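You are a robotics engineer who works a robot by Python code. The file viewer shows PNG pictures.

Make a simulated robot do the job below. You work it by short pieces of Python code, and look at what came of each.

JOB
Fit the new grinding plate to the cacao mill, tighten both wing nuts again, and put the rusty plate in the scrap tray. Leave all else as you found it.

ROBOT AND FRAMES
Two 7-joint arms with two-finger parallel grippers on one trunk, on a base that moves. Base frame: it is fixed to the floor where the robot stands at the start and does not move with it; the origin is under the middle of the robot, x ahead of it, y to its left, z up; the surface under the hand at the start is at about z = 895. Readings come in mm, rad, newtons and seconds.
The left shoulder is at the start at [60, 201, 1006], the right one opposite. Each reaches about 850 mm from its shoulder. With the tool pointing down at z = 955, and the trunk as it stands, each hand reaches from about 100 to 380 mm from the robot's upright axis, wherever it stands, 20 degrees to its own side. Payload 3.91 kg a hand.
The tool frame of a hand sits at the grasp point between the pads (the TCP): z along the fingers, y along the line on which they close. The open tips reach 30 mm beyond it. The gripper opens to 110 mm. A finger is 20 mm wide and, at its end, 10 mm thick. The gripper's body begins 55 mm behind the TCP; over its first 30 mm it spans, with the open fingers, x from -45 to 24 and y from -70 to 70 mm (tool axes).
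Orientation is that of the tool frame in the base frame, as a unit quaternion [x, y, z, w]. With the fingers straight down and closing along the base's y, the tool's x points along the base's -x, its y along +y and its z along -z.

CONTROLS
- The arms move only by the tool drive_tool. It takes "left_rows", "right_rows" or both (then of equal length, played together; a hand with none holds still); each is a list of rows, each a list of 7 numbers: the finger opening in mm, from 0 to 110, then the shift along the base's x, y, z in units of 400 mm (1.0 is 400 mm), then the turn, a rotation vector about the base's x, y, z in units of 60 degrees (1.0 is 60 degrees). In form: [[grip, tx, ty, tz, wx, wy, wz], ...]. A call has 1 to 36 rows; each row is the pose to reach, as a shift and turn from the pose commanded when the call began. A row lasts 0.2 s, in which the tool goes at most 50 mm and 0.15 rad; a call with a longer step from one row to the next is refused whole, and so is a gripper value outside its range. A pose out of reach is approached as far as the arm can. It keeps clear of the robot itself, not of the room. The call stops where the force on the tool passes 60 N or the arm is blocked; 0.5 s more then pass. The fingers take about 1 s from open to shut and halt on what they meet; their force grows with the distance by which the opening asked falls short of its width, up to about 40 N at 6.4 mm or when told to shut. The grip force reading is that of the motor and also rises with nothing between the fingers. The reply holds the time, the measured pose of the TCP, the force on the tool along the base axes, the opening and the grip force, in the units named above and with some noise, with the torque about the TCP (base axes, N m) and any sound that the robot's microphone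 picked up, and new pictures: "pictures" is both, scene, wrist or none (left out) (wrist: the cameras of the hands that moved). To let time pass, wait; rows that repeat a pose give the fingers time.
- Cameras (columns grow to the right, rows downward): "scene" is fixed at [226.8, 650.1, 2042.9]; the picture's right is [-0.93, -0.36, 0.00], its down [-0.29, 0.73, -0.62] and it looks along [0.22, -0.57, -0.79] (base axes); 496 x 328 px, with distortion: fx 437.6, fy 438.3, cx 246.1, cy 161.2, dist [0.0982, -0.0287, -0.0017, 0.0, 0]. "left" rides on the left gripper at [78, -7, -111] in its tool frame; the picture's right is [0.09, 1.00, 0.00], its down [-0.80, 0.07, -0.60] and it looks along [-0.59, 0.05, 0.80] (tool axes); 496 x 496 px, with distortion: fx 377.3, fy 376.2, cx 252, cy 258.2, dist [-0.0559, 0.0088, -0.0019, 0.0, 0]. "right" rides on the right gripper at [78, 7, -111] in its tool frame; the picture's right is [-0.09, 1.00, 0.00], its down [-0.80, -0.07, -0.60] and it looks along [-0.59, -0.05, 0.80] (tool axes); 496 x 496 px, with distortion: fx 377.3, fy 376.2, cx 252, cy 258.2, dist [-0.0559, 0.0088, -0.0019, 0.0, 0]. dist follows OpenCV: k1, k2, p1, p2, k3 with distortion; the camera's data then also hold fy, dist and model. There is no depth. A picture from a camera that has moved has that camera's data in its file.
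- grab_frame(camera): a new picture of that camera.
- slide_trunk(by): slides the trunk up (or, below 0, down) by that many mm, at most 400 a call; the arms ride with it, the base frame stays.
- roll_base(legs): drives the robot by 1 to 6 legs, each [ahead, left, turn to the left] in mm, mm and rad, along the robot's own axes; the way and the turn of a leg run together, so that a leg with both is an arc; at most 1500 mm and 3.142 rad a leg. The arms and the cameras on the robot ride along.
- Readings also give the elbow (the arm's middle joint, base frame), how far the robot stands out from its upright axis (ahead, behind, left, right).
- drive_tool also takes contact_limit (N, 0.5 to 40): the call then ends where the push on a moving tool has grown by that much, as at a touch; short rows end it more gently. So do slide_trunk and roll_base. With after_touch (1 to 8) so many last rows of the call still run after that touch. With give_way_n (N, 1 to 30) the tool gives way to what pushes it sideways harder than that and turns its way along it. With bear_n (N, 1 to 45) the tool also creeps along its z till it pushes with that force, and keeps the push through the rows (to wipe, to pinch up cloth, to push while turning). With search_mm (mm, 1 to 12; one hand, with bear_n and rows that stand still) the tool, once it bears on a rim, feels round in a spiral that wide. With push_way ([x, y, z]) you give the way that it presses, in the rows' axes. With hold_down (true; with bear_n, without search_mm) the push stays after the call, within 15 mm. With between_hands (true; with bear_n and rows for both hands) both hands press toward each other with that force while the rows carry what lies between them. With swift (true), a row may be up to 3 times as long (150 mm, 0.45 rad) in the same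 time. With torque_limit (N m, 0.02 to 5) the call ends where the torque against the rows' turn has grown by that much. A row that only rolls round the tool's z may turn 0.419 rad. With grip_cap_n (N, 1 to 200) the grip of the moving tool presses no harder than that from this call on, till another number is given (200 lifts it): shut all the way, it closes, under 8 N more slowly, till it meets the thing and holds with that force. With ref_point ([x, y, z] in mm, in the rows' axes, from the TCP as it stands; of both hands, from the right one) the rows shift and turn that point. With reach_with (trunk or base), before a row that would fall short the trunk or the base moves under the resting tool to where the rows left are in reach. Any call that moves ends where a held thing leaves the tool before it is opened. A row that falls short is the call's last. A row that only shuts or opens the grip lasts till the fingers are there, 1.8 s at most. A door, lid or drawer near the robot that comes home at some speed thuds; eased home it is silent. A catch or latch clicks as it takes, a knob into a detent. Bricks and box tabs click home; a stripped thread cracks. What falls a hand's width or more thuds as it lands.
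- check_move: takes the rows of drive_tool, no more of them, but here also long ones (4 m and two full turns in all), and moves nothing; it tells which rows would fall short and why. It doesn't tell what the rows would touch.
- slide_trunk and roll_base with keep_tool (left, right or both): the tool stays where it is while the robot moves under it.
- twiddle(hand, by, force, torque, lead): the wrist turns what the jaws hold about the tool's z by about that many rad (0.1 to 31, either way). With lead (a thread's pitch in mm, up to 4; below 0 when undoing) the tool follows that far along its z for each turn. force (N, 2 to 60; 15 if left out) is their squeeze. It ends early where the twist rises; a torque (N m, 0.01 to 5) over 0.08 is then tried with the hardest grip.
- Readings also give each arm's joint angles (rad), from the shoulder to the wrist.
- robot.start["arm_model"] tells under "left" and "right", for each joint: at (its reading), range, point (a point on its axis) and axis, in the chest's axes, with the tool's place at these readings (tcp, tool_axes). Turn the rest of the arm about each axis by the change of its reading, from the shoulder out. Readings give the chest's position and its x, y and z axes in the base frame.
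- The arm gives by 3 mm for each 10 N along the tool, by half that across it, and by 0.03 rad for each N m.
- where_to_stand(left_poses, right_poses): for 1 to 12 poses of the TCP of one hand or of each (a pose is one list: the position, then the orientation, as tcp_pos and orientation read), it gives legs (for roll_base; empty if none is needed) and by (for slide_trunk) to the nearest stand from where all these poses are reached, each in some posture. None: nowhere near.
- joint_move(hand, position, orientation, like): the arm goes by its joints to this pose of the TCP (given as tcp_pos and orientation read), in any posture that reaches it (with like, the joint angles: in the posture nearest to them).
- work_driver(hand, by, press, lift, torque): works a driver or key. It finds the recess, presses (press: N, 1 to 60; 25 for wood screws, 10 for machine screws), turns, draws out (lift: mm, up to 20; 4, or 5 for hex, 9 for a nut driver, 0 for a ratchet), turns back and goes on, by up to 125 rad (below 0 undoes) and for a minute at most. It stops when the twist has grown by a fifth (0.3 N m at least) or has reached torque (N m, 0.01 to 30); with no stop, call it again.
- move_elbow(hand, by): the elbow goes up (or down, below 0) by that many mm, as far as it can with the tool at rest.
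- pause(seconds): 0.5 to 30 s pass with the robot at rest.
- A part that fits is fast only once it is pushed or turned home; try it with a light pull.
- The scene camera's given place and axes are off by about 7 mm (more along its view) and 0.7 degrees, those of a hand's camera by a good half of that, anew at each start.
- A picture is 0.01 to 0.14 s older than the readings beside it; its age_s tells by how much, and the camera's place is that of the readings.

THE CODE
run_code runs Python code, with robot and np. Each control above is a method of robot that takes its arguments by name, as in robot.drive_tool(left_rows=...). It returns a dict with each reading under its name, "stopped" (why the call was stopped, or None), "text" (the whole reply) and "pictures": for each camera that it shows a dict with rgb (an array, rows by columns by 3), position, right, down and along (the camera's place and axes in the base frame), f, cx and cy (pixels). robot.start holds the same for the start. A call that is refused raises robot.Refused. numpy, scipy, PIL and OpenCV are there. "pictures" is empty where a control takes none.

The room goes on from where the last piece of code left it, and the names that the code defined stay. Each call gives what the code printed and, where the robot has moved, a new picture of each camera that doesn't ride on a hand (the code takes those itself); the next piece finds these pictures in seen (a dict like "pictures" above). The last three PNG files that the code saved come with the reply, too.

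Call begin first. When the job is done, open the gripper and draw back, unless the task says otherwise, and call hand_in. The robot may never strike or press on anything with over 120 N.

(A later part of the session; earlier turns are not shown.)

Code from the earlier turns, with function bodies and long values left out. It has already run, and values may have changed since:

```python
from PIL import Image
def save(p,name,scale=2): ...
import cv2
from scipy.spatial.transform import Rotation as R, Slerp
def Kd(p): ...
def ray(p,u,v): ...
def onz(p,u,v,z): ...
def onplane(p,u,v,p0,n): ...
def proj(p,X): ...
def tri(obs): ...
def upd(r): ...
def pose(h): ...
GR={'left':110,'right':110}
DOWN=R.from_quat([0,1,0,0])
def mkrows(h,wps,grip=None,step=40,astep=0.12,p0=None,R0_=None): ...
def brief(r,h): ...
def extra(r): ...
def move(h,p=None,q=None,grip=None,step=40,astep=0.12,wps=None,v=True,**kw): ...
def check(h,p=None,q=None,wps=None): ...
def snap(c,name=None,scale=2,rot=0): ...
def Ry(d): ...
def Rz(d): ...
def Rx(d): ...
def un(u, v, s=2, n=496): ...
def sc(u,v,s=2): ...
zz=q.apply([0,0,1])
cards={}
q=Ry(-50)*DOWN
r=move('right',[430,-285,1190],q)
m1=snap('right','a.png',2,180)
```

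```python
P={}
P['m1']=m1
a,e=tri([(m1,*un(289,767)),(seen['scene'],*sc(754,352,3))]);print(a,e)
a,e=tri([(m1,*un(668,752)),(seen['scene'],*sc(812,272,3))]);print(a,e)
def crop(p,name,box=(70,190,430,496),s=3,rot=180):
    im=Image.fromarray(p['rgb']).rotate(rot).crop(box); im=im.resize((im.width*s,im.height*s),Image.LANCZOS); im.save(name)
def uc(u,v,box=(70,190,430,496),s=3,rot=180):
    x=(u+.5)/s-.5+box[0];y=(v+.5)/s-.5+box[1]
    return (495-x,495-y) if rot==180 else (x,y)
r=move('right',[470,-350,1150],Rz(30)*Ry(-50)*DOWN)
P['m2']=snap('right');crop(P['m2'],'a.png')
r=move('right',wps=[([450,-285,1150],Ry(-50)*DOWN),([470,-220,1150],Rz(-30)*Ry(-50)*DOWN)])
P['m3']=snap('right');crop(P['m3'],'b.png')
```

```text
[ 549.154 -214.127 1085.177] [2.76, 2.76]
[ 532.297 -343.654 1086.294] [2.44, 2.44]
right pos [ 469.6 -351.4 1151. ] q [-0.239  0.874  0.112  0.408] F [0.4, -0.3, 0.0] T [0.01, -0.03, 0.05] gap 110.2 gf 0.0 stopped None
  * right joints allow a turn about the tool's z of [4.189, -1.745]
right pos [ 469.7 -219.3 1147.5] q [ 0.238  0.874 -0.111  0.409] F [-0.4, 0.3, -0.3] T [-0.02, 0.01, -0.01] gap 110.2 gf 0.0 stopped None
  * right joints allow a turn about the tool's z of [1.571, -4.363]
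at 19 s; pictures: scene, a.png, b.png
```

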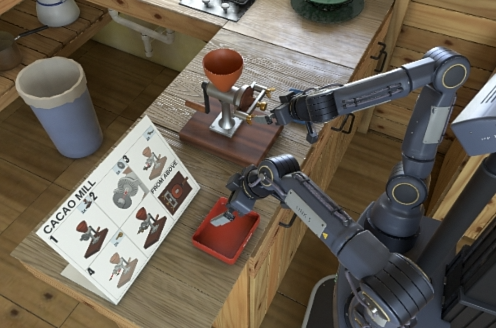

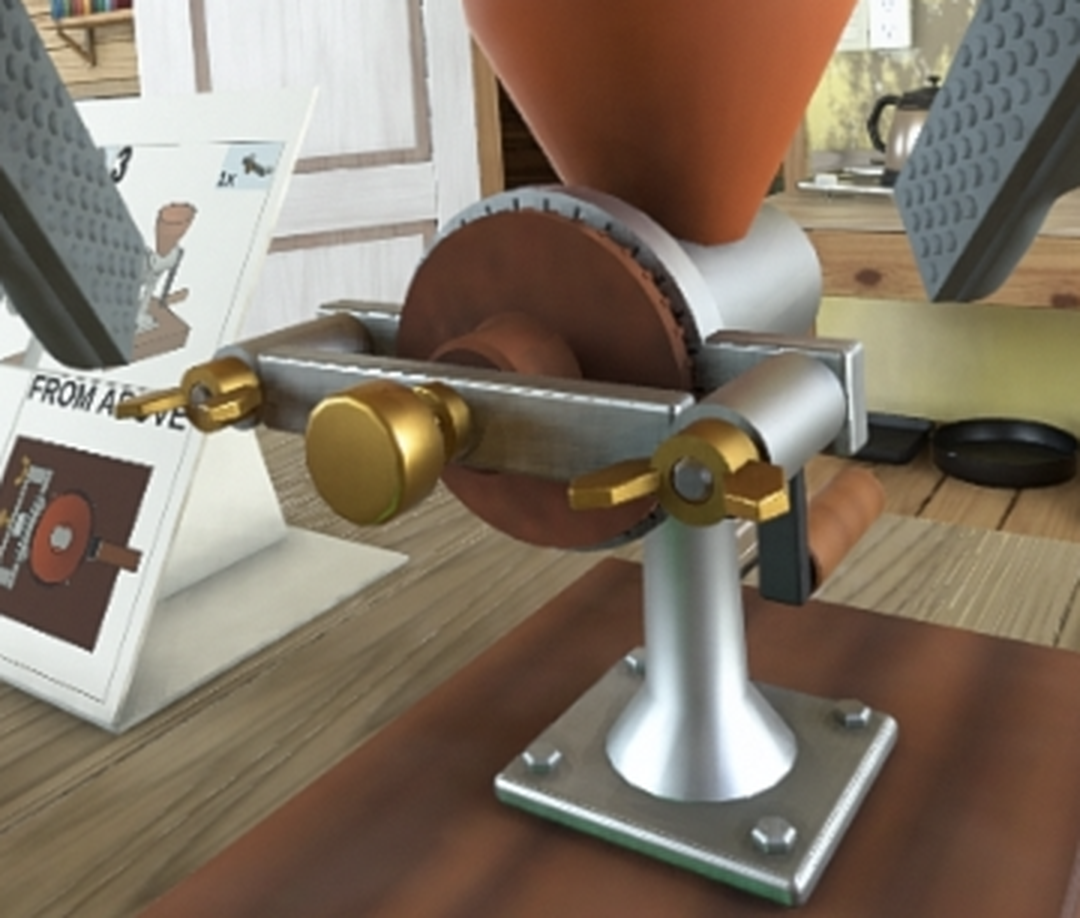

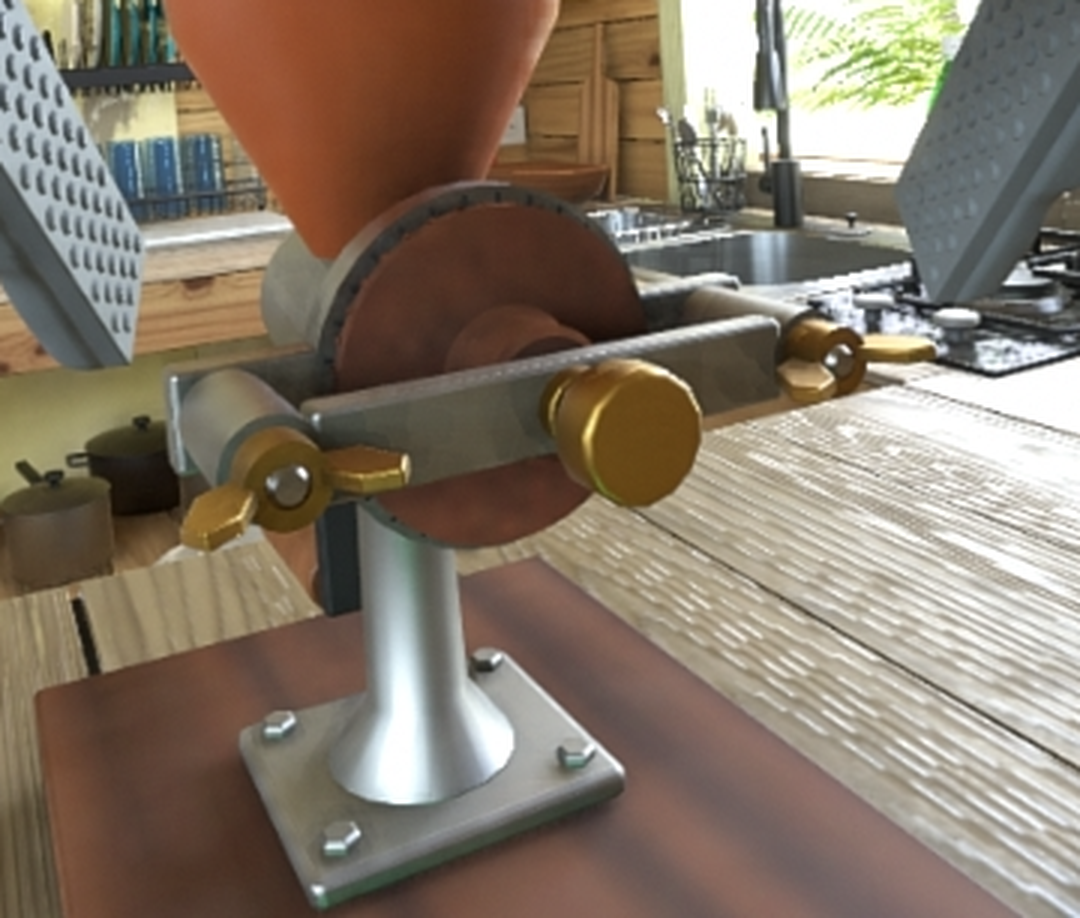

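```python
rs=[robot.grab_frame(camera='right') for i in range(6)]
print(rs[0].keys())
for r in rs:
    p=r['pictures']['right']; print(p['position'],p['along']*100,p['right']*100,r.get('right_tcp_pos'),r.get('right_orientation'))
for n,a,b,c in [('studL',(289,767),(203,397),(288,486)),('studR',(668,752),(692,481),(840,361)),('knob',(472,786),(352,461),(646,437)),('boltFL',(432,943),(541,755),(341,834)),('boltFR',(586,940),(774,830),(575,750))]:
    print(n,tri([(P['m1'],*un(*a)),(P['m2'],*uc(*b)),(P['m3'],*uc(*c))]))
```

```text
dict_keys(['stopped', 'text', 'taken', 'pictures'])
[ 356.4 -143.1 1159.6] [ 83.27 -55.06  -5.95] [55.36 83.02  6.62] None None
[ 356.4 -143.1 1159.6] [ 83.27 -55.06  -5.95] [55.36 83.02  6.62] None None
[ 356.4 -143.1 1159.6] [ 83.27 -55.06  -5.95] [55.36 83.02  6.62] None None
[ 356.4 -143.1 1159.6] [ 83.27 -55.06  -5.95] [55.36 83.02  6.62] None None
[ 356.4 -143.1 1159.6] [ 83.27 -55.06  -5.95] [55.36 83.02  6.62] None None
[ 356.4 -143.1 1159.6] [ 83.27 -55.06  -5.95] [55.36 83.02  6.62] None None
studL (array([ 550.006, -215.599, 1087.748]), [0.57, 0.84, 0.38])
studR (array([ 533.447, -345.516, 1087.872]), [0.15, 0.26, 0.12])
knob (array([ 524.127, -278.772, 1087.714]), [0.53, 0.44, 0.11])
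boltFL (array([ 637.378, -254.497,  953.419]), [0.45, 0.24, 0.31])
boltFR (array([ 629.244, -328.683,  952.743]), [0.17, 0.61, 0.46])
at 19 s; pictures: none, as the robot has not moved
```

```python
import pickle
CAL={'left':[],'right':[]}
def shot(h,name=None,cal=True):
    r=upd(robot.pause(seconds=0.5))
    p=snap(h); p['tcp']=np.array(r[h+'_tcp_pos']);p['q']=np.array(r[h+'_orientation']);p['gap']=r[h+'_finger_gap'];p['hand']=h
    if cal:CAL[h].append(p)
    if name:P[name]=p
    return p
r=move('right',wps=[([450,-270,1200],Ry(-40)*DOWN),([545,-281,1200],Rz(-7)*DOWN)])
p=shot('right','top1');crop(p,'a.png')
for i in range(4):
    r=upd(robot.pause(seconds=0.5)); pp=snap('right'); print(r['right_tcp_pos'],r['right_orientation'],pp['position'],pp['along']*100)
```

```text
right pos [ 543.2 -279.3 1201.2] q [ 0.059  0.998 -0.001  0.   ] F [0.1, 0.0, 0.5] T [0.0, -0.01, -0.03] gap 110.2 gf 0.1 stopped None
  * right joints allow a turn about the tool's z of [2.967, -2.967]
[544.8, -279.0, 1201.4] [0.06, 0.998, -0.002, 0.001] [ 467.5 -262.8 1311.3] [ 58.3  -12.23 -80.32]
[544.8, -279.0, 1201.4] [0.06, 0.998, -0.002, 0.001] [ 467.5 -262.8 1311.3] [ 58.3  -12.23 -80.32]
[544.8, -279.0, 1201.4] [0.06, 0.998, -0.002, 0.001] [ 467.5 -262.8 1311.3] [ 58.3  -12.23 -80.32]
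[544.8, -279.0, 1201.4] [0.06, 0.998, -0.002, 0.001] [ 467.5 -262.8 1311.3] [ 58.3  -12.23 -80.32]
at 26 s; pictures: scene, a.png
```

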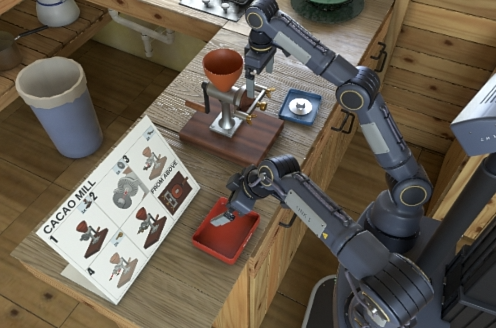

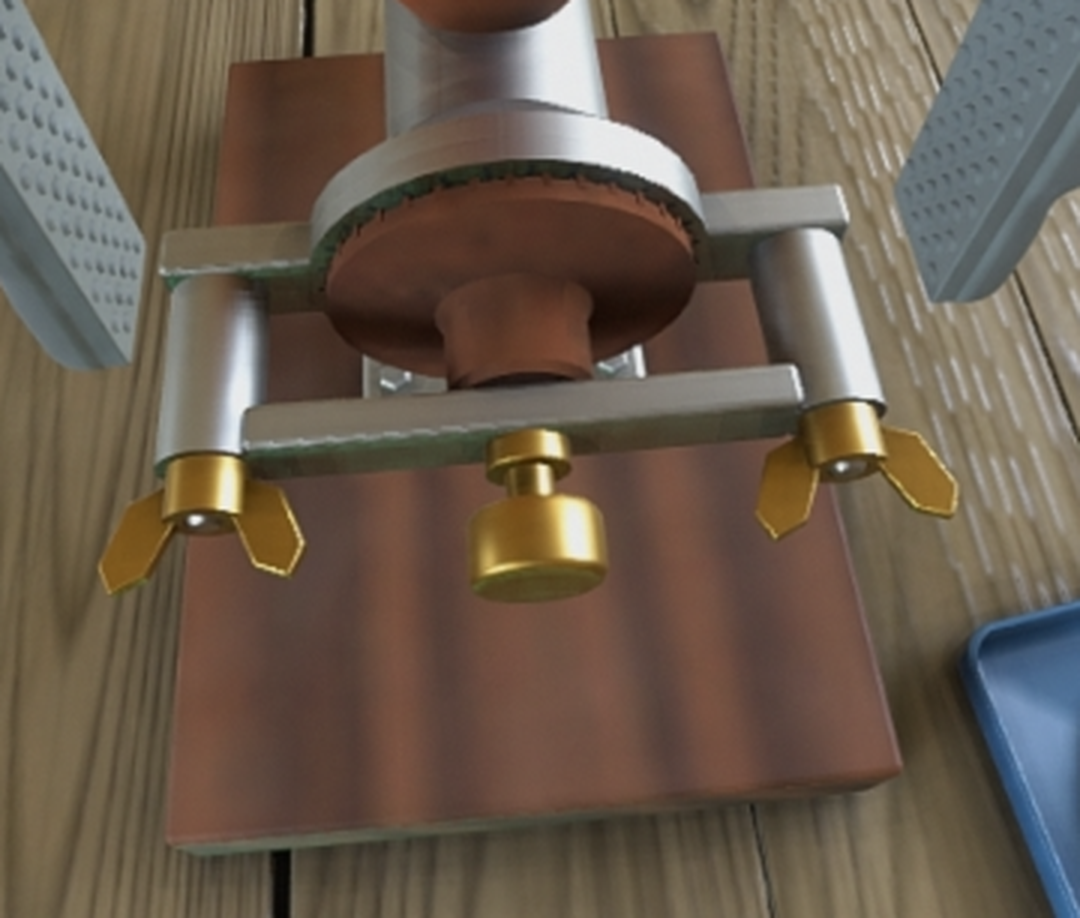

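```python
r=move('right',wps=[([480,-400,1200],DOWN),([460,-520,1100],DOWN)],v=False)
T=np.array([460,-510,900.])
views=[(0,0,0,190),(0,0,0,130),(-45,0,0,150),(-90,0,0,150),(-135,0,0,160),(-90,0,-20,150),(0,-25,0,160),(0,0,20,160),(45,0,0,170),(90,0,0,170),(0,15,0,170)]
ims=[]
for i,(yaw,pit,rol,d) in enumerate(views):
    q=Rx(rol)*Ry(pit)*Rz(yaw)*DOWN
    pos=T-d*q.apply([0,0,1])
    r=move('right',pos,q,astep=0.14,v=False)
    p=shot('right','t%d'%i)
    print(i,pos,p['tcp'],r['stopped'],np.degrees((R.from_quat(p['q'])*q.inv()).magnitude()))
    ims.append(p['rgb'][:330])
ims.append(ims[0]*0)
Image.fromarray(np.vstack([np.hstack(ims[i*4:i*4+4]) for i in range(3)])).save('a.png')
```

```text
0 [ 460. -510. 1090.] [ 460.4 -511.2 1088.9] None 0.34377364576003183
1 [ 460. -510. 1030.] [ 459.1 -508.4 1030.1] None 0.22918281247557193
2 [ 460. -510. 1050.] [ 459.8 -511.  1049.5] None 0.1384357572401701
3 [ 460. -510. 1050.] [ 459.4 -510.  1051. ] None 0.16208130496294995
4 [ 460. -510. 1060.] [ 461.1 -509.2 1058.5] None 0.24075987996242182
5 [ 460.    -458.697 1040.954] [ 459.3 -459.2 1043.4] None 0.12491126691730091
6 [ 392.381 -510.    1045.009] [ 393.7 -510.5 1043.2] None 0.1765722333701781
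7 [ 460.    -564.723 1050.351] [ 459.7 -564.2 1050.8] None 0.1793941382727157
8 [ 460. -510. 1070.] [ 459.9 -509.1 1071. ] None 0.4924016821713739
9 [ 460. -510. 1070.] [ 460.1 -510.9 1068.7] None 0.4438760103566486
10 [ 503.999 -510.    1064.207] [ 504.1 -510.1 1063.9] None 0.26337571464214315
at 52 s; pictures: scene, a.png
```

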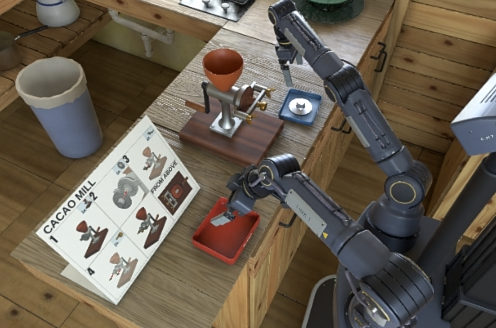

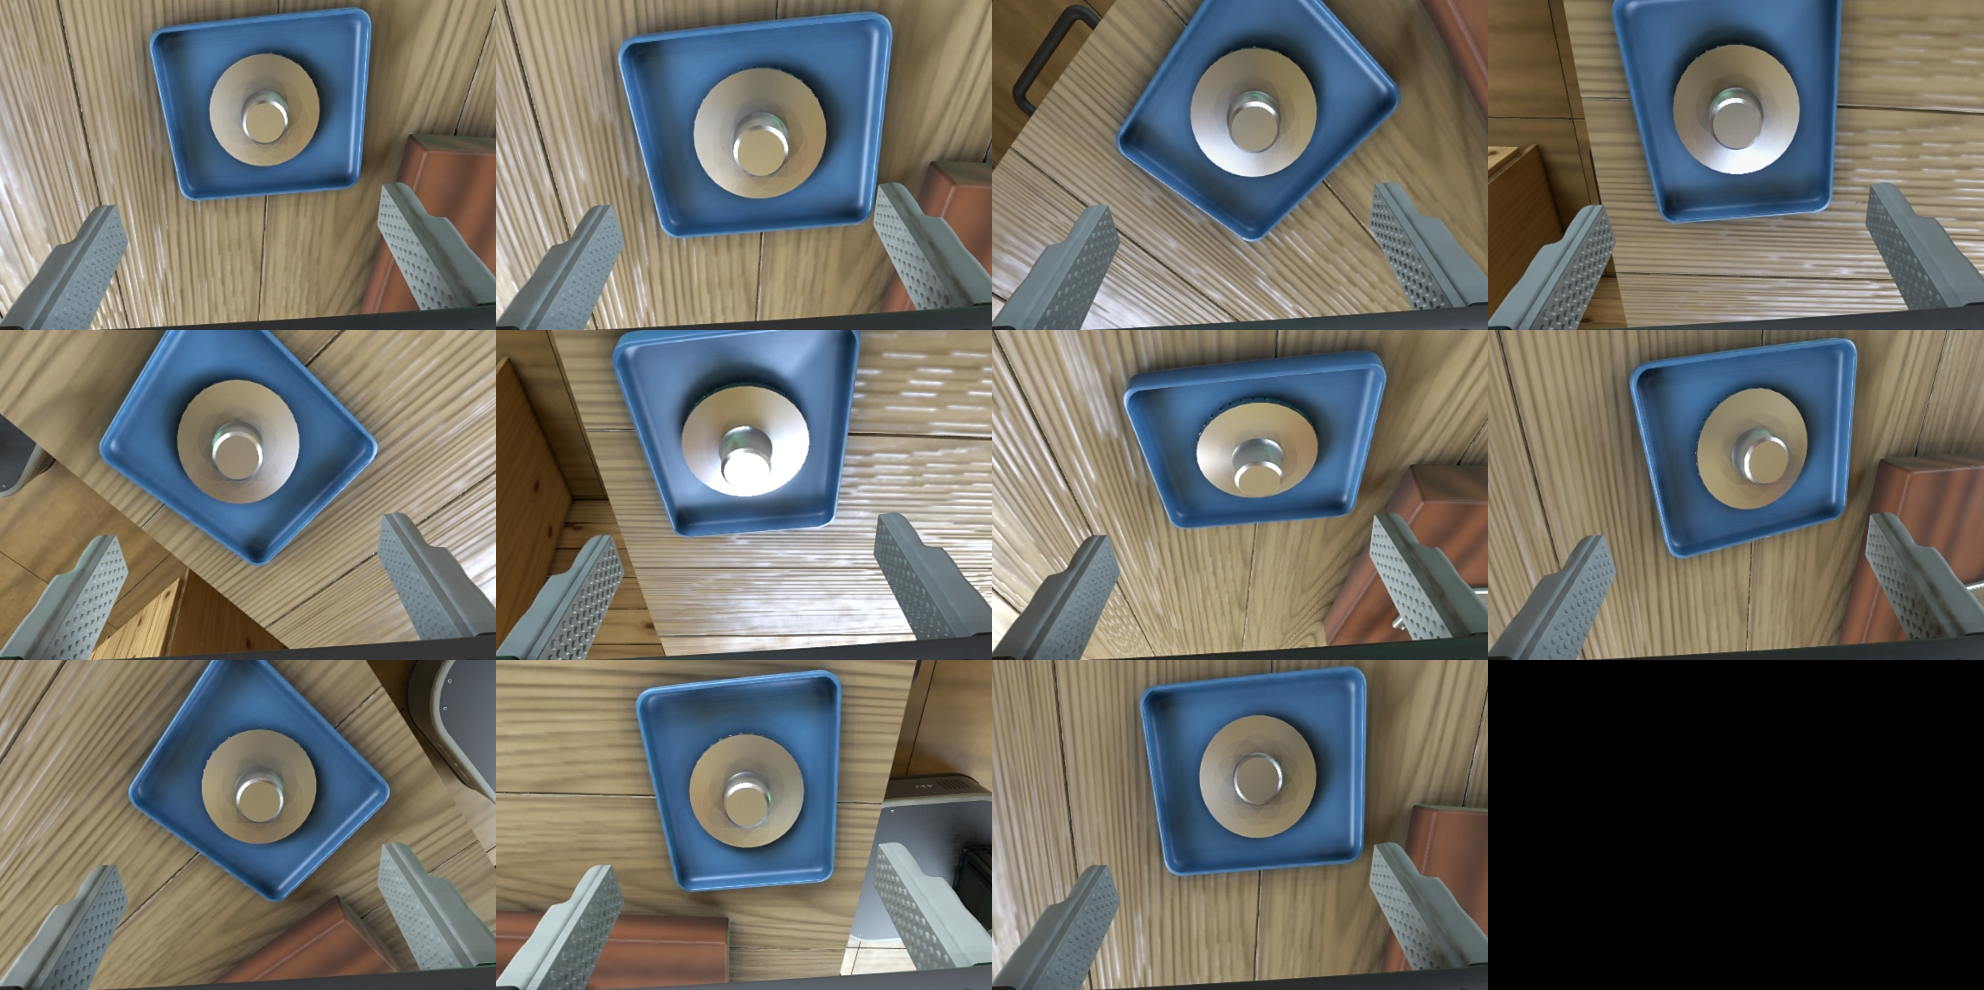

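```python
from scipy.optimize import least_squares
def camM(p):
    M=np.array([p['right'],p['down'],p['along']]).T
    U,_,Vt=np.linalg.svd(M); return U@Vt
def corr(p,x):
    M=camM(p); d=dict(p)
    d['position']=np.array(p['position'])+M@x[:3]
    M2=M@R.from_rotvec(x[3:6]).as_matrix()
    d['right'],d['down'],d['along']=M2.T
    return d
def fmask(p):
    m=np.zeros((496,496),np.uint8); m[3:290,3:493]=255
    if p.get('hand','right')=='right':
        cv2.fillPoly(m,[np.array([[0,300],[50,235],[95,195],[125,195],[140,240],[95,330],[0,330]]),np.array([[372,172],[412,172],[455,205],[496,260],[496,330],[410,330],[368,230]])],0)
    else:
        cv2.fillPoly(m,[np.array([[0,260],[50,200],[100,168],[135,168],[140,225],[95,330],[0,330]]),np.array([[378,192],[415,192],[460,230],[496,290],[496,330],[410,330],[366,240]])],0)
    return m
def ortho(p,x0,x1,y0,y1,z,res=0.5):
    xs=np.arange(x0,x1,res);ys=np.arange(y0,y1,res)
    X,Y=np.meshgrid(xs,ys,indexing='ij')
    W=np.stack([X.ravel(),Y.ravel(),np.full(X.size,z)],1)
    uv=fproj(p,W).reshape(X.shape+(2,)).astype(np.float32)
    im=cv2.remap(p['rgb'],uv[...,0],uv[...,1],cv2.INTER_CUBIC)
    m=cv2.remap(fmask(p),uv[...,0],uv[...,1],cv2.INTER_NEAREST)
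    return im,m,uv
def fproj(p,W):
    C=(np.atleast_2d(W)-np.array(p['position']))@np.array([p['right'],p['down'],p['along']]).T
    x=C[:,0]/C[:,2];y=C[:,1]/C[:,2];r2=x*x+y*y
    k1,k2,p1,p2,k3=p['dist']
    f=1+k1*r2+k2*r2*r2
    xd=x*f+2*p1*x*y+p2*(r2+2*x*x);yd=y*f+p1*(r2+2*y*y)+2*p2*x*y
    return np.stack([p['f']*xd+p['cx'],p['fy']*yd+p['cy']],1)
def rays(p,uv):
    K,d=Kd(p)
    n=cv2.undistortPoints(np.array(uv,float).reshape(-1,1,2),K,d)[:,0]
    w=n[:,:1]*np.array(p['right'])+n[:,1:]*np.array(p['down'])+np.array(p['along'])
    return w/np.linalg.norm(w,axis=1,keepdims=True)
def onzs(p,uv,z):
    w=rays(p,uv);o=np.array(p['position']);return o+w*((z-o[2])/w[:,2:])
V=[P['t%d'%i] for i in range(11)]
O=[ortho(p,380,720,-720,-380,895) for p in V]
ims=[(o[0]*(o[1][...,None]>0))[::2,::2] for o in O]+[np.zeros((340,340,3),np.uint8)]
Image.fromarray(np.vstack([np.hstack(ims[i*4:i*4+4]) for i in range(3)])).save('a.png')
# plate rim edge points
def rimpts(p,c,rad,n=90):
    g=p['rgb'].astype(np.float32); ch=cv2.GaussianBlur(g[...,0],(0,0),0.6)
    out=[]
    for a in np.linspace(0,2*np.pi,n,endpoint=False):
        rr=np.arange(rad-7,rad+7,0.1)
        W=c+np.outer(rr,[np.cos(a),np.sin(a),0])
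        uv=fproj(p,W).astype(np.float32)
        s=cv2.remap(ch,uv[:,0][None],uv[:,1][None],cv2.INTER_CUBIC)[0]
        d=-np.gradient(np.convolve(s,np.ones(9)/9,'same'));d[:8]=0;d[-8:]=0
        k=np.argmax(d); out.append(uv[k])
    return np.array(out)
print(tri([(V[0],265,121),(V[1],760-496,150),(V[3],1736-1488,122),(V[6],1258-992,478-330),(V[9],747-496,802-660),(V[7],1766-1488,461-330)]))
```

```text
(array([ 461.038, -501.141,  926.925]), [0.72, 0.76, 2.4, 1.07, 1.28, 1.23])
at 52 s; pictures: a.png
```

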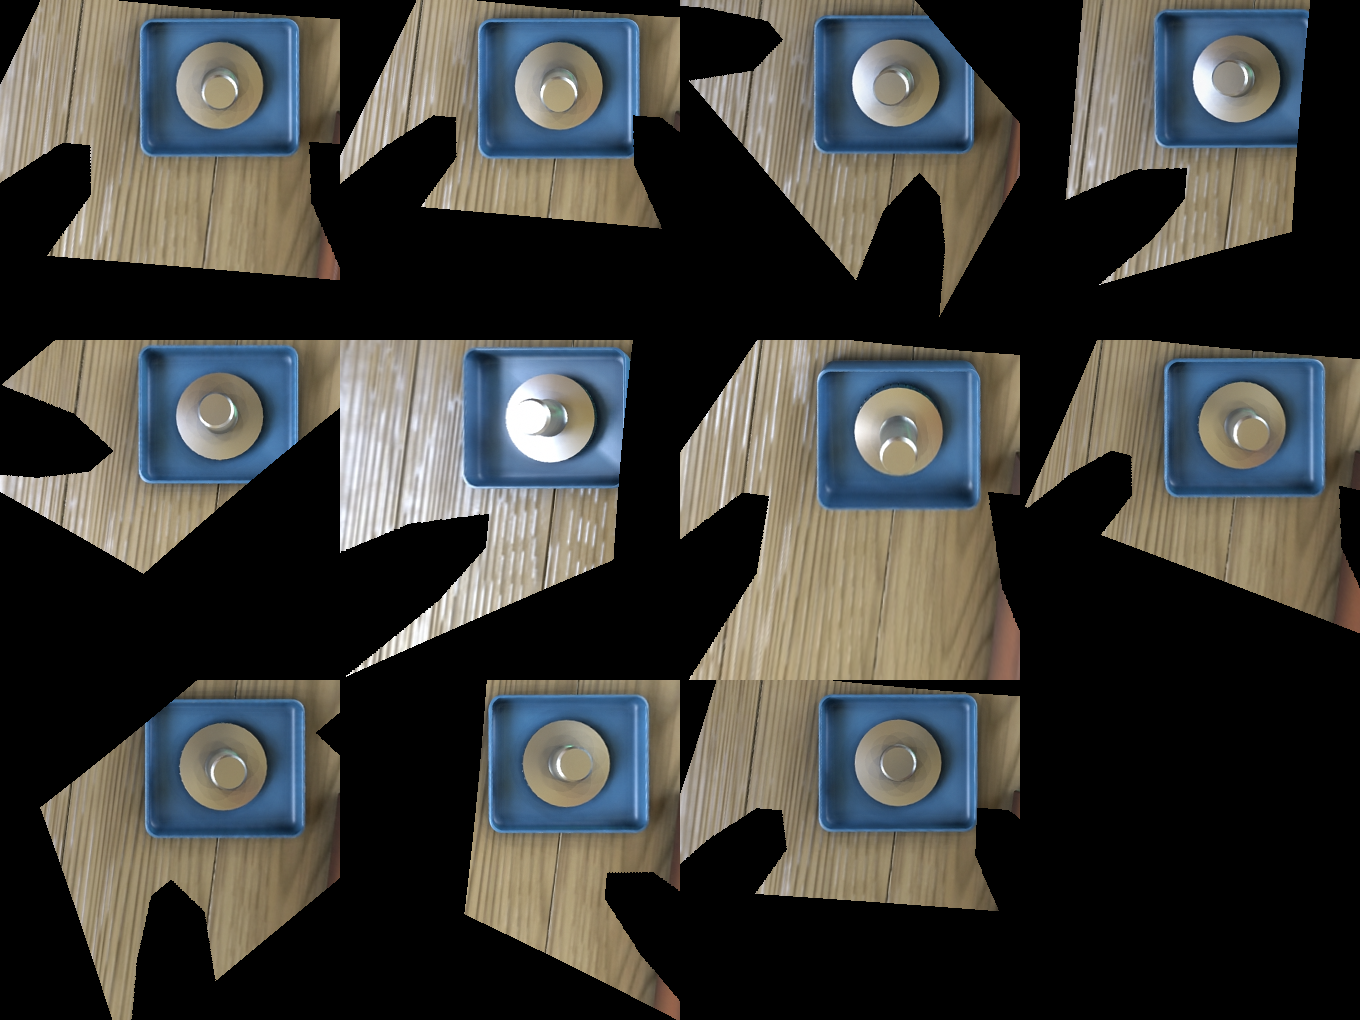

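```python
c0=np.array([461.,-501,903])
RP=[rimpts(p,c0,42) for p in V]
# texture matches by template matching on ortho images
def texmatch(V,O,exclude,half=28,sr=14,stride=20,thr=0.8):
    G=[];M=[]
    for o in O:
        g=cv2.cvtColor(o[0],cv2.COLOR_RGB2GRAY).astype(np.float32)
        g=cv2.GaussianBlur(g,(0,0),1.0)/(cv2.GaussianBlur(g,(0,0),8)+5)
        m=(o[1]>0)&~exclude(o[0])
        G.append(g);M.append(cv2.erode(m.astype(np.uint8),np.ones((2*half+9,2*half+9)),borderValue=0))
    out=[]
    H,W=G[0].shape;b=half+sr+1
    for i in range(len(V)):
        for j in range(i+1,len(V)):
            for y in range(b,H-b,stride):
                for x in range(b,W-b,stride):
                    if not(M[i][y,x] and M[j][y,x]):continue
                    t=G[i][y-half:y+half+1,x-half:x+half+1]; s=G[j][y-half-sr:y+half+sr+1,x-half-sr:x+half+sr+1]
                    c=cv2.matchTemplate(s,t,cv2.TM_CCOEFF_NORMED)
                    ky,kx=np.unravel_index(c.argmax(),c.shape)
                    if c[ky,kx]<thr or min(ky,kx)<1 or max(ky,kx)>2*sr-1:continue
                    w=c[ky-1:ky+2,kx-1:kx+2]
                    g=np.array([(w[2,1]-w[0,1])/2,(w[1,2]-w[1,0])/2])
                    Hh=-np.array([[w[2,1]-2*w[1,1]+w[0,1],(w[2,2]+w[0,0]-w[0,2]-w[2,0])/4],[0,w[1,2]-2*w[1,1]+w[1,0]]]);Hh[1,0]=Hh[0,1]
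                    ev,evec=np.linalg.eigh(Hh)
                    if ev[0]<=0:continue
                    d=np.clip(np.linalg.solve(Hh,g),-1,1)
                    yy,xx=y+ky-sr+d[0],x+kx-sr+d[1]
                    uvj=cv2.remap(O[j][2],np.float32([[xx]]),np.float32([[yy]]),cv2.INTER_LINEAR)[0,0]
                    L=(evec*np.sqrt(np.minimum(ev,0.1)/0.1)).T
                    out.append((i,j,O[i][2][y,x],uvj,L))
    return out
def excl(im):
    im=im.astype(int); m=(im[...,2]>im[...,0]+15)|(im[...,0]>im[...,1]+35)
    m=cv2.dilate(m.astype(np.uint8),np.ones((9,9)))>0
    m[20:340,270:620]=True
    return m
MT=texmatch(V,O,excl,thr=0.75);print(len(MT))
def pack(MT):
    d={}
    for i,j,a,b,L in MT:d.setdefault((i,j),[]).append((a,b,L))
    return {k:(np.array([x[0] for x in v]),np.array([x[1] for x in v]),np.array([x[2] for x in v])) for k,v in d.items()}
PM=pack(MT)
def res(x,parts=False):
    C=[corr(p,x[:6]*[1,1,1,.001,.001,.001]) for p in V]
    r1=[np.linalg.norm(onzs(c,uv,x[8])[:,:2]-x[6:8],axis=1)-x[9] for c,uv in zip(C,RP)]
    r2=[np.einsum('nij,nj->ni',L,(onzs(C[i],a,x[10])-onzs(C[j],b,x[10]))[:,:2]).ravel() for (i,j),(a,b,L) in PM.items()]
    if parts:return r1,r2
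    return np.concatenate(r1+r2+[x[:3]/4*0.3,x[3:6]/7*0.3])
s=least_squares(res,[0]*6+[461,-501,903,42,895],loss='soft_l1',f_scale=0.3)
print(s.x)
r1,r2=res(s.x,True);print([round(np.median(abs(a)),2) for a in r1],np.median(abs(np.concatenate(r2))))
print(np.sqrt(np.diag(np.linalg.inv(s.jac.T@s.jac)))*0.3)
```

```text
2272
[   1.996   -0.747    1.433    5.656    1.911   -3.055  460.541 -499.621
  905.192   41.542  895.407]
[np.float64(0.77), np.float64(0.23), np.float64(0.3), np.float64(0.35), np.float64(0.33), np.float64(0.94), np.float64(0.41), np.float64(0.22), np.float64(0.53), np.float64(0.23), np.float64(0.37)] 0.27400903719357217
[0.146 0.185 0.401 0.349 0.642 0.547 0.027 0.029 0.09  0.065 0.063]
at 52 s; pictures: none, as the robot has not moved
```

```python
def pert(p,y):
    d=dict(p);Rm=R.from_rotvec(y[3:]*.001).as_matrix()
    d['position']=p['tcp']+y[:3]+Rm@(np.array(p['position'])-p['tcp'])
    for k in('right','down','along'):d[k]=Rm@np.array(p[k])
    return d
def res2(x,parts=False):
    Y=x[11:].reshape(-1,6)
    C=[corr(pert(p,y),x[:6]*[1,1,1,.001,.001,.001]) for p,y in zip(V,Y)]
    r1=[np.linalg.norm(onzs(c,uv,x[8])[:,:2]-x[6:8],axis=1)-x[9] for c,uv in zip(C,RP)]
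    r2=[np.einsum('nij,nj->ni',L,(onzs(C[i],a,x[10])-onzs(C[j],b,x[10]))[:,:2]).ravel()*0.5 for (i,j),(a,b,L) in PM.items()]
    if parts:return r1,r2
    return np.concatenate(r1+r2+[x[:3]/3*0.3,x[3:6]/5*0.3,(Y/[.5,.5,.5,1.5,1.5,1.5]).ravel()*0.3])
s2=least_squares(res2,np.r_[s.x,np.zeros(66)],loss='soft_l1',f_scale=0.3)
print(s2.x[:11]);print(s2.x[11:].reshape(-1,6))
r1,r2=res2(s2.x,True);print([float(round(np.median(abs(a)),2)) for a in r1],np.median(abs(np.concatenate(r2))))
print((np.sqrt(np.diag(np.linalg.inv(s2.jac.T@s2.jac)))*0.3)[:11])
for p in V[:6]:
    Q=R.from_quat(p['q']); print(Q.inv().apply(p['position']-p['tcp']),Q.inv().apply(p['along']),Q.inv().apply(p['right']))
```

```text
[   1.306  -21.199   54.989    2.009    1.74    -1.289  460.418 -501.854
  904.359   33.018  896.168]
[[ 0.145 -0.855 -7.082 -0.172 -0.921 -0.993]
 [ 0.349 -0.301  5.706 -0.367 -0.574  0.26 ]
 [-0.197  0.505  2.331  0.257 -0.045  1.038]
 [-0.384 -0.255  2.011 -0.059  0.423 -3.458]
 [-0.187 -0.143  0.189 -0.153  1.881  1.078]
 [ 0.375  0.851  0.302 -0.038 -0.12  -2.876]
 [ 0.12   0.059  0.416  0.386  0.099  0.811]
 [ 0.473  0.436 -0.312 -0.06   0.211  0.432]
 [-0.186 -0.27  -3.241 -1.29   0.69   0.66 ]
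 [-0.005 -0.335 -1.963 -0.755  0.625 -0.676]
 [-0.473  0.657 -1.977  1.728  0.051  0.665]]
[0.07, 0.05, 0.06, 0.06, 0.08, 0.08, 0.08, 0.06, 0.07, 0.06, 0.04] 0.026817026296924812
[ 0.358  4.33  11.889  1.047  1.928  2.034  0.239  0.532  1.092  1.876
  1.104]
[  79.268    8.692 -112.32 ] [-0.593 -0.05   0.804] [-0.085  0.996 -0.001]
[  78.652    6.3   -112.116] [-0.591 -0.052  0.805] [-0.088  0.996 -0.001]
[  77.837    6.667 -111.461] [-0.591 -0.052  0.805] [-0.089  0.996 -0.001]
[  79.113    8.    -110.477] [-0.593 -0.051  0.804] [-0.086  0.996 -0.001]
[  78.881    7.438 -111.999] [-0.591 -0.054  0.804] [-0.09   0.996  0.001]
[  79.309    7.198 -111.542] [-0.594 -0.052  0.803] [-0.086  0.996  0.001]
at 52 s; pictures: none, as the robot has not moved
```

```python
def nomcam(h):
    off=[];Ms=[]
    for p in CAL[h]:
        Q=R.from_quat(p['q']); off.append(Q.inv().apply(p['position']-p['tcp'])); Ms.append(Q.inv()*R.from_matrix(camM(p)))
    return np.mean(off,0),R.concatenate(Ms).mean()
print(nomcam('right')[0],nomcam('right')[1].as_matrix().T)
offR,rotR=nomcam('right')
prev=None;prevr=None
for i,(yaw,pit,rol,d) in enumerate(views):
    q=Rx(rol)*Ry(pit)*Rz(yaw)*DOWN; pos=T-d*q.apply([0,0,1]);p=V[i]
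    Q=R.from_matrix(camM(p))*rotR.inv(); tc=p['position']-Q.apply(offR)
    n=p['tcp']-tc; nr=(R.from_quat(p['q'])*Q.inv()).as_rotvec()*1000
    print(i,'cam-cmd',tc-pos,'read-cmd',p['tcp']-pos,'n',n,'| rot cam-cmd',((Q*q.inv()).as_rotvec()*1000).round(1),nr.round(1))
def res2(x,parts=False):
    Y=x[11:].reshape(-1,6)
    C=[corr(pert(p,y),x[:6]*[1,1,1,.001,.001,.001]) for p,y in zip(V,Y)]
    D=[260/np.linalg.norm(c['position']-[460,-500,x[10]]) for c in C]
    r1=[(np.linalg.norm(onzs(c,uv,x[8])[:,:2]-x[6:8],axis=1)-x[9])*260/np.linalg.norm(c['position']-x[6:9]) for c,uv in zip(C,RP)]
    r2=[np.einsum('nij,nj->ni',L,(onzs(C[i],a,x[10])-onzs(C[j],b,x[10]))[:,:2]).ravel()*0.25*(D[i]+D[j]) for (i,j),(a,b,L) in PM.items()]
    if parts:return r1,r2
    return np.concatenate(r1+r2+[x[:3]/3*0.3,x[3:6]/5*0.3,(Y/[.5,.5,.5,1.5,1.5,1.5]).ravel()*0.3])
s2=least_squares(res2,np.r_[s.x,np.zeros(66)],loss='soft_l1',f_scale=0.5)
print(s2.x[:11]);print(s2.x[11:].reshape(-1,6))
r1,r2=res2(s2.x,True);print([float(round(np.median(abs(a)),2)) for a in r1],np.median(abs(np.concatenate(r2))))
print((np.sqrt(np.diag(np.linalg.inv(s2.jac.T@s2.jac)))*0.3)[:11])
```

```text
[  78.755    6.878 -111.506] [[-0.088  0.996 -0.   ]
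 [-0.801 -0.071 -0.595]
 [-0.592 -0.052  0.804]]
0 cam-cmd [-0.083  0.899 -0.294] read-cmd [ 0.4 -1.2 -1.1] n [ 0.483 -2.099 -0.806] | rot cam-cmd [-4.   4.   1.5] [-0.1 -0.  -3.5]
1 cam-cmd [-0.932  1.097  0.611] read-cmd [-0.9  1.6  0.1] n [ 0.032  0.503 -0.511] | rot cam-cmd [ 0.7 -2.8 -0.1] [-0.7 -1.2  0.1]
2 cam-cmd [ 0.151 -1.669 -0.683] read-cmd [-0.2 -1.  -0.5] n [-0.351  0.669  0.183] | rot cam-cmd [2.3 2.7 0.5] [-1.5 -0.9  0.9]
3 cam-cmd [0.682 0.281 0.018] read-cmd [-0.6  0.   1. ] n [-1.282 -0.281  0.982] | rot cam-cmd [ 2.2 -0.2  1.7] [ 0.6  0.2 -1.7]
4 cam-cmd [ 1.437  0.806 -1.068] read-cmd [ 1.1  0.8 -1.5] n [-0.337 -0.006 -0.432] | rot cam-cmd [-1.   1.4  0.9] [-1.6 -0.3  2.2]
5 cam-cmd [-0.436 -0.092  2.472] read-cmd [-0.7   -0.503  2.446] n [-0.264 -0.411 -0.026] | rot cam-cmd [-0.6  0.9  0.1] [ 1.4 -2.6 -1.3]
6 cam-cmd [ 1.587 -0.291 -1.545] read-cmd [ 1.319 -0.5   -1.809] n [-0.268 -0.209 -0.264] | rot cam-cmd [-2.2 -1.  -0.6] [ 0.7 -0.2 -1.8]
7 cam-cmd [-0.349 -0.737  0.882] read-cmd [-0.3    0.523  0.449] n [ 0.049  1.26  -0.433] | rot cam-cmd [-1.8  2.2  2. ] [ 0.5 -0.6  0.3]
8 cam-cmd [0.655 0.31  1.11 ] read-cmd [-0.1  0.9  1. ] n [-0.755  0.59  -0.11 ] | rot cam-cmd [ 2.8  5.4 -2.1] [0.5 2.4 0.8]
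9 cam-cmd [ 0.561 -0.667 -1.294] read-cmd [ 0.1 -0.9 -1.3] n [-0.461 -0.233 -0.006] | rot cam-cmd [7.8 0.7 1.7] [-0.7 -2.1  1.1]
10 cam-cmd [-0.231 -1.131 -0.556] read-cmd [ 0.101 -0.1   -0.307] n [0.332 1.031 0.248] | rot cam-cmd [-4.6  1.9  0.8] [ 0.9 -0.9  1.7]
[   1.589   -0.853   -1.745    2.15     1.968   -1.632  460.395 -499.575
  905.019   42.034  894.584]
[[ 0.025 -0.906 -0.533 -0.203 -0.876 -0.893]
 [ 0.304 -0.035 -0.314  0.187 -0.43   0.326]
 [-0.335  0.311  0.443  0.258  0.029  1.161]
 [-0.374 -0.23   0.273  0.174  0.557 -3.391]
 [-0.156 -0.081  0.337 -0.096  1.898  1.272]
 [ 0.251  0.429 -0.945  0.417  0.135 -3.13 ]
 [ 0.206 -0.     0.449  0.559  0.018  0.969]
 [ 0.372  0.083  0.145 -0.132  0.273  0.563]
 [-0.36  -0.074 -0.687 -1.045  0.985  0.838]
 [-0.094 -0.178  0.153 -0.328  0.589 -0.627]
 [ 0.096  0.557  0.257  1.368 -0.368  0.911]]
[0.07, 0.06, 0.07, 0.07, 0.09, 0.1, 0.09, 0.07, 0.08, 0.08, 0.05] 0.030335432553682977
[0.367 0.939 2.284 0.912 1.708 1.842 0.21  0.226 0.81  0.365 0.843]
at 52 s; pictures: none, as the robot has not moved
```

```python
XC={'right':s2.x[:6]*[1,1,1,.001,.001,.001],'left':np.zeros(6)}
NOM={'right':(offR,rotR)}
def toolcam(h,p):
    off,rot=NOM[h]; d=dict(p); d['position']=off; d['right'],d['down'],d['along']=rot.as_matrix().T
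    return corr(d,XC[h])
def grip(h,g,n=2,v=True,**kw):
    GR[h]=g
    r=upd(robot.drive_tool(**{h+'_rows':[[g,0,0,0,0,0,0]]*n},**kw))
    if v:brief(r,h);extra(r)
    return r
def overlay(p,cam,polys,box,s,name=None,rot=0,cols=None):
    x0,y0,x1,y1=box
    im=cv2.resize(np.ascontiguousarray(p['rgb'][y0:y1,x0:x1]),None,fx=s,fy=s,interpolation=cv2.INTER_CUBIC)
    for k,pl in enumerate(polys):
        uv=(fproj(cam,np.array(pl,float))-[x0,y0]+0.5)*s-0.5
        col=cols[k] if cols else (255,0,255)
        if len(uv)==1: cv2.drawMarker(im,tuple(int(round(a)) for a in uv[0]),col,cv2.MARKER_CROSS,10,1)
        else: cv2.polylines(im,[np.round(uv*16).astype(np.int32)],False,col,1,cv2.LINE_AA,4)
    if rot==180: im=im[::-1,::-1].copy()
    if name:Image.fromarray(im).save(name)
    return im
def fing(g):
    return [[[10,s*g/2,-30],[10,s*g/2,30],[-10,s*g/2,30],[-10,s*g/2,-30]] for s in(1,-1)]
FG={}
for g in (70,30,0):
    r=grip('right',g); FG[g]=shot('right',cal=False)
ims=[overlay(FG[g],toolcam('right',FG[g]),fing(FG[g]['gap']),(120,160,400,330),4) for g in (70,30)]
Image.fromarray(np.vstack(ims)).save('a.png')
overlay(FG[0],toolcam('right',FG[0]),fing(FG[0]['gap']),(180,160,330,330),6,'b.png')
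r=grip('right',110)
```

```text
right pos [ 504.1 -510.4 1064. ] q [-0.001  0.991 -0.001 -0.131] F [0.3, 0.2, -0.2] T [0.02, -0.01, 0.02] gap 69.9 gf 0.0 stopped None
  * left_mean force [0.03, -0.21, 0.17]
  * right_mean force [0.0, 0.1, 0.05]
  * right joints allow a turn about the tool's z of [3.665, -2.443]
right pos [ 504.2 -510.2 1064.3] q [-0.001  0.991 -0.001 -0.132] F [0.1, 0.6, 0.6] T [-0.03, 0.01, 0.0] gap 30.0 gf 0.0 stopped None
  * left_mean force [-0.04, 0.15, -0.11]
  * right_mean force [0.06, 0.0, -0.09]
  * right joints allow a turn about the tool's z of [3.665, -2.443]
right pos [ 504.3 -510.5 1064.4] q [-0.002  0.991 -0.001 -0.133] F [0.3, 0.2, 0.2] T [-0.01, -0.05, -0.01] gap 0.0 gf 31.3 stopped None
  * left_mean force [-0.39, 0.11, 0.02]
  * right_mean force [-0.12, -0.06, 0.06]
  * right joints allow a turn about the tool's z of [3.665, -2.443]
right pos [ 503.2 -510.  1063.9] q [ 0.     0.991 -0.003 -0.134] F [0.0, 0.0, 0.9] T [-0.02, -0.02, 0.0] gap 109.7 gf 0.0 stopped None
  * left_mean force [-0.23, -0.13, -0.13]
  * right_mean force [-0.09, 0.31, -0.16]
  * right joints allow a turn about the tool's z of [3.665, -2.443]
at 59 s; pictures: scene, a.png, b.png
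```

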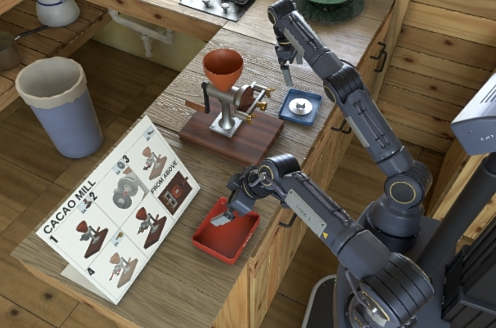

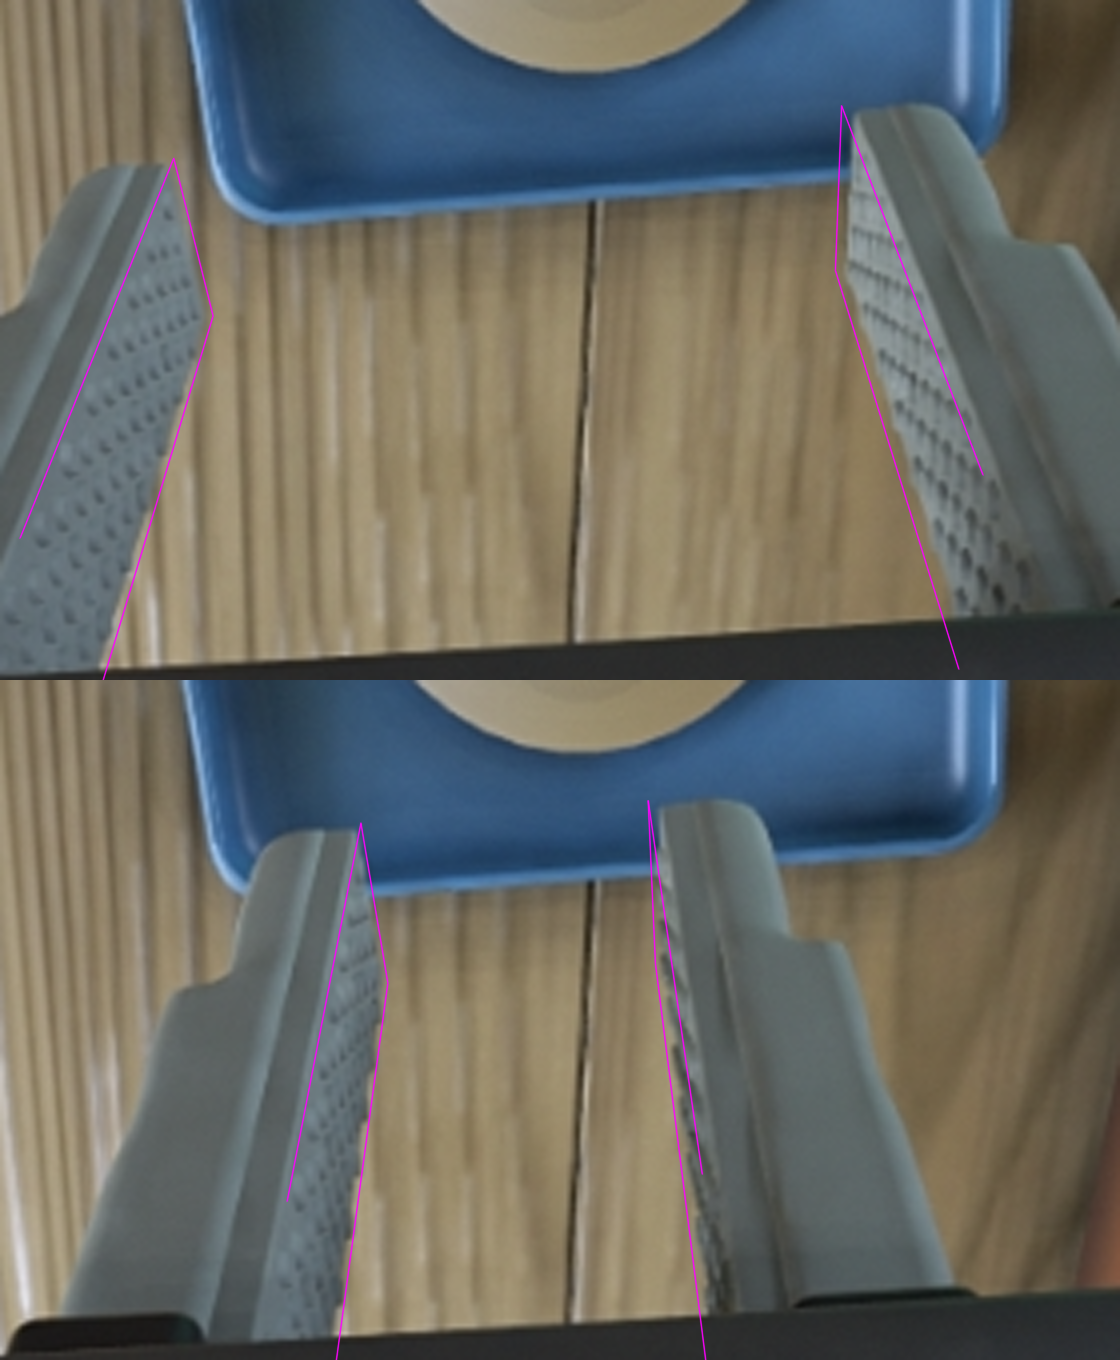

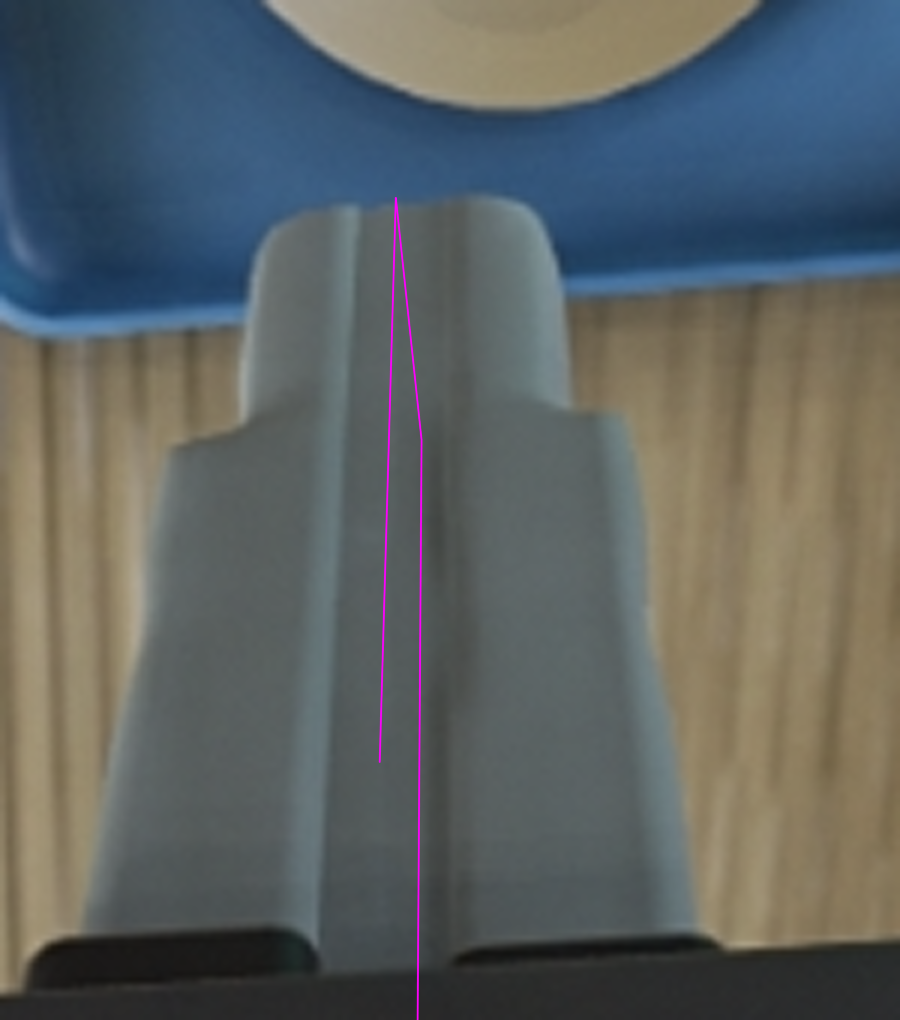

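```python
XC['right']=XC['right']+np.array([-0.3,0,0,0,0,0])
def cc(p): 
    h=p.get('hand','right'); return corr(p,XC[h])
pts={}
for n,a,b,c,d in [('studL',(289,767),(203,397),(288,486),(203,520)),('studR',(668,752),(692,481),(840,361),(848,466)),('knob',(472,786),(352,461),(646,437),(540,582))]:
    pts[n]=tri([(cc(P['m1']),*un(*a)),(cc(P['m2']),*uc(*b)),(cc(P['m3']),*uc(*c)),(cc(P['top1']),*uc(*d))]);print(n,pts[n])
O0=(pts['studL'][0]+pts['studR'][0])/2; l=pts['studL'][0]-pts['studR'][0]; print(O0,np.linalg.norm(l),np.degrees(np.arctan2(-l[0],l[1])))
YAW=np.degrees(np.arctan2(-l[0],l[1]))
def W(a,l=0,u=0): return O0+Rz(YAW).apply([a,l,u])
def Mi(X): return Rz(YAW).inv().apply(np.array(X)-O0)
def QH(roll=0): return Rz(YAW)*Ry(-90)*DOWN*Rz(roll)
# track commanded poses
CMD={h:pose(h) for h in('left','right')}
RES={'left':[],'right':[]}
def go(h,p=None,q=None,grip=None,step=40,astep=0.12,wps=None,v=True,hold=0,**kw):
    if wps is None:wps=[(p,q)]
    if grip is not None: GR[h]=grip
    P0,Q0=CMD[h]
    rows=mkrows(h,wps,None,step,astep,P0,Q0)
    rows+=[rows[-1]]*hold
    assert len(rows)<=36,len(rows)
    r=upd(robot.drive_tool(**{h+'_rows':rows},**kw))
    e=rows[-1]; tgt=(P0+np.array(e[1:4])*400,R.from_rotvec(np.array(e[4:7])*np.pi/3)*Q0)
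    pm,qm=pose(h)
    if r['stopped'] or 'bear_n' in kw or 'give_way_n' in kw or np.linalg.norm(pm-tgt[0])>6:
        CMD[h]=(pm,qm);RES[h]=[]
        if not r['stopped']: print('CMD reset; off by',pm-tgt[0])
    else:
        CMD[h]=tgt;RES[h].append(np.r_[pm-tgt[0],(qm*tgt[1].inv()).as_rotvec()*1000])
    if v: mb(r,h)
    return r
def mb(r,h):
    pm=np.array(r[h+'_tcp_pos']);Q=R.from_quat(r[h+'_orientation']);Mr=Rz(YAW).inv()
    F=r.get(h+'_mean force',r[h+'_wrist_force'])
    print(h,'W',pm,'M',Mi(pm).round(1),'cmdM',Mi(CMD[h][0]).round(1),'rot',np.degrees((QH().inv()*Q).as_rotvec()).round(1),'Fm',Mr.apply(F).round(1),'Tm',Mr.apply(r[h+'_wrist_torque']).round(2),'gap',r[h+'_finger_gap'],'gf',r[h+'_grasp_force'],'stop',r['stopped'])
    for k in r:
        if k not in robot.start and 'mean force' not in k and 'allow a turn' not in k: print('  *',k,r[k])
r=go('right',[430,-450,1170],DOWN)
check('right',wps=[(W(-110,-65.5,0),QH(0))])
r=go('right',W(-110,-65.5,0),QH(0),hold=2)
print(r['right_joint angles'],r['right_elbow'],r["right joints allow a turn about the tool's z of"])
p=shot('right','nR0');crop(p,'a.png')
```

```text
studL (array([ 549.768, -213.188, 1085.944]), [0.88, 0.68, 0.12, 0.39])
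studR (array([ 533.941, -344.087, 1085.98 ]), [0.41, 0.16, 0.31, 0.3])
knob (array([ 524.253, -276.807, 1085.875]), [0.86, 0.5, 0.49, 0.51])
[ 541.854 -278.637 1085.962] 131.85287976452574 -6.894061812217391
right W [ 430.7 -449.3 1171.4] M [ -89.9 -182.8   85.4] cmdM [ -90.5 -183.5   84. ] rot [-5.7 89.7 -5.3] Fm [ 0.2 -0.5 -0.7] Tm [-0.03 -0.01  0.03] gap 109.7 gf 0.1 stop None
every row is in reach
right W [ 424.  -329.5 1086.3] M [-110.9  -64.6    0.3] cmdM [-110.   -65.5    0. ] rot [-0.2 -0.2  0. ] Fm [-0.3  0.4  0.2] Tm [ 0.03 -0.02  0.02] gap 109.7 gf 0.0 stop None
[0.635, -0.126, 0.204, 2.498, -0.419, -0.902, -0.038] [25.0, -293.7, 1328.7] [3.142, -2.967]
at 64 s; pictures: scene, a.png
```

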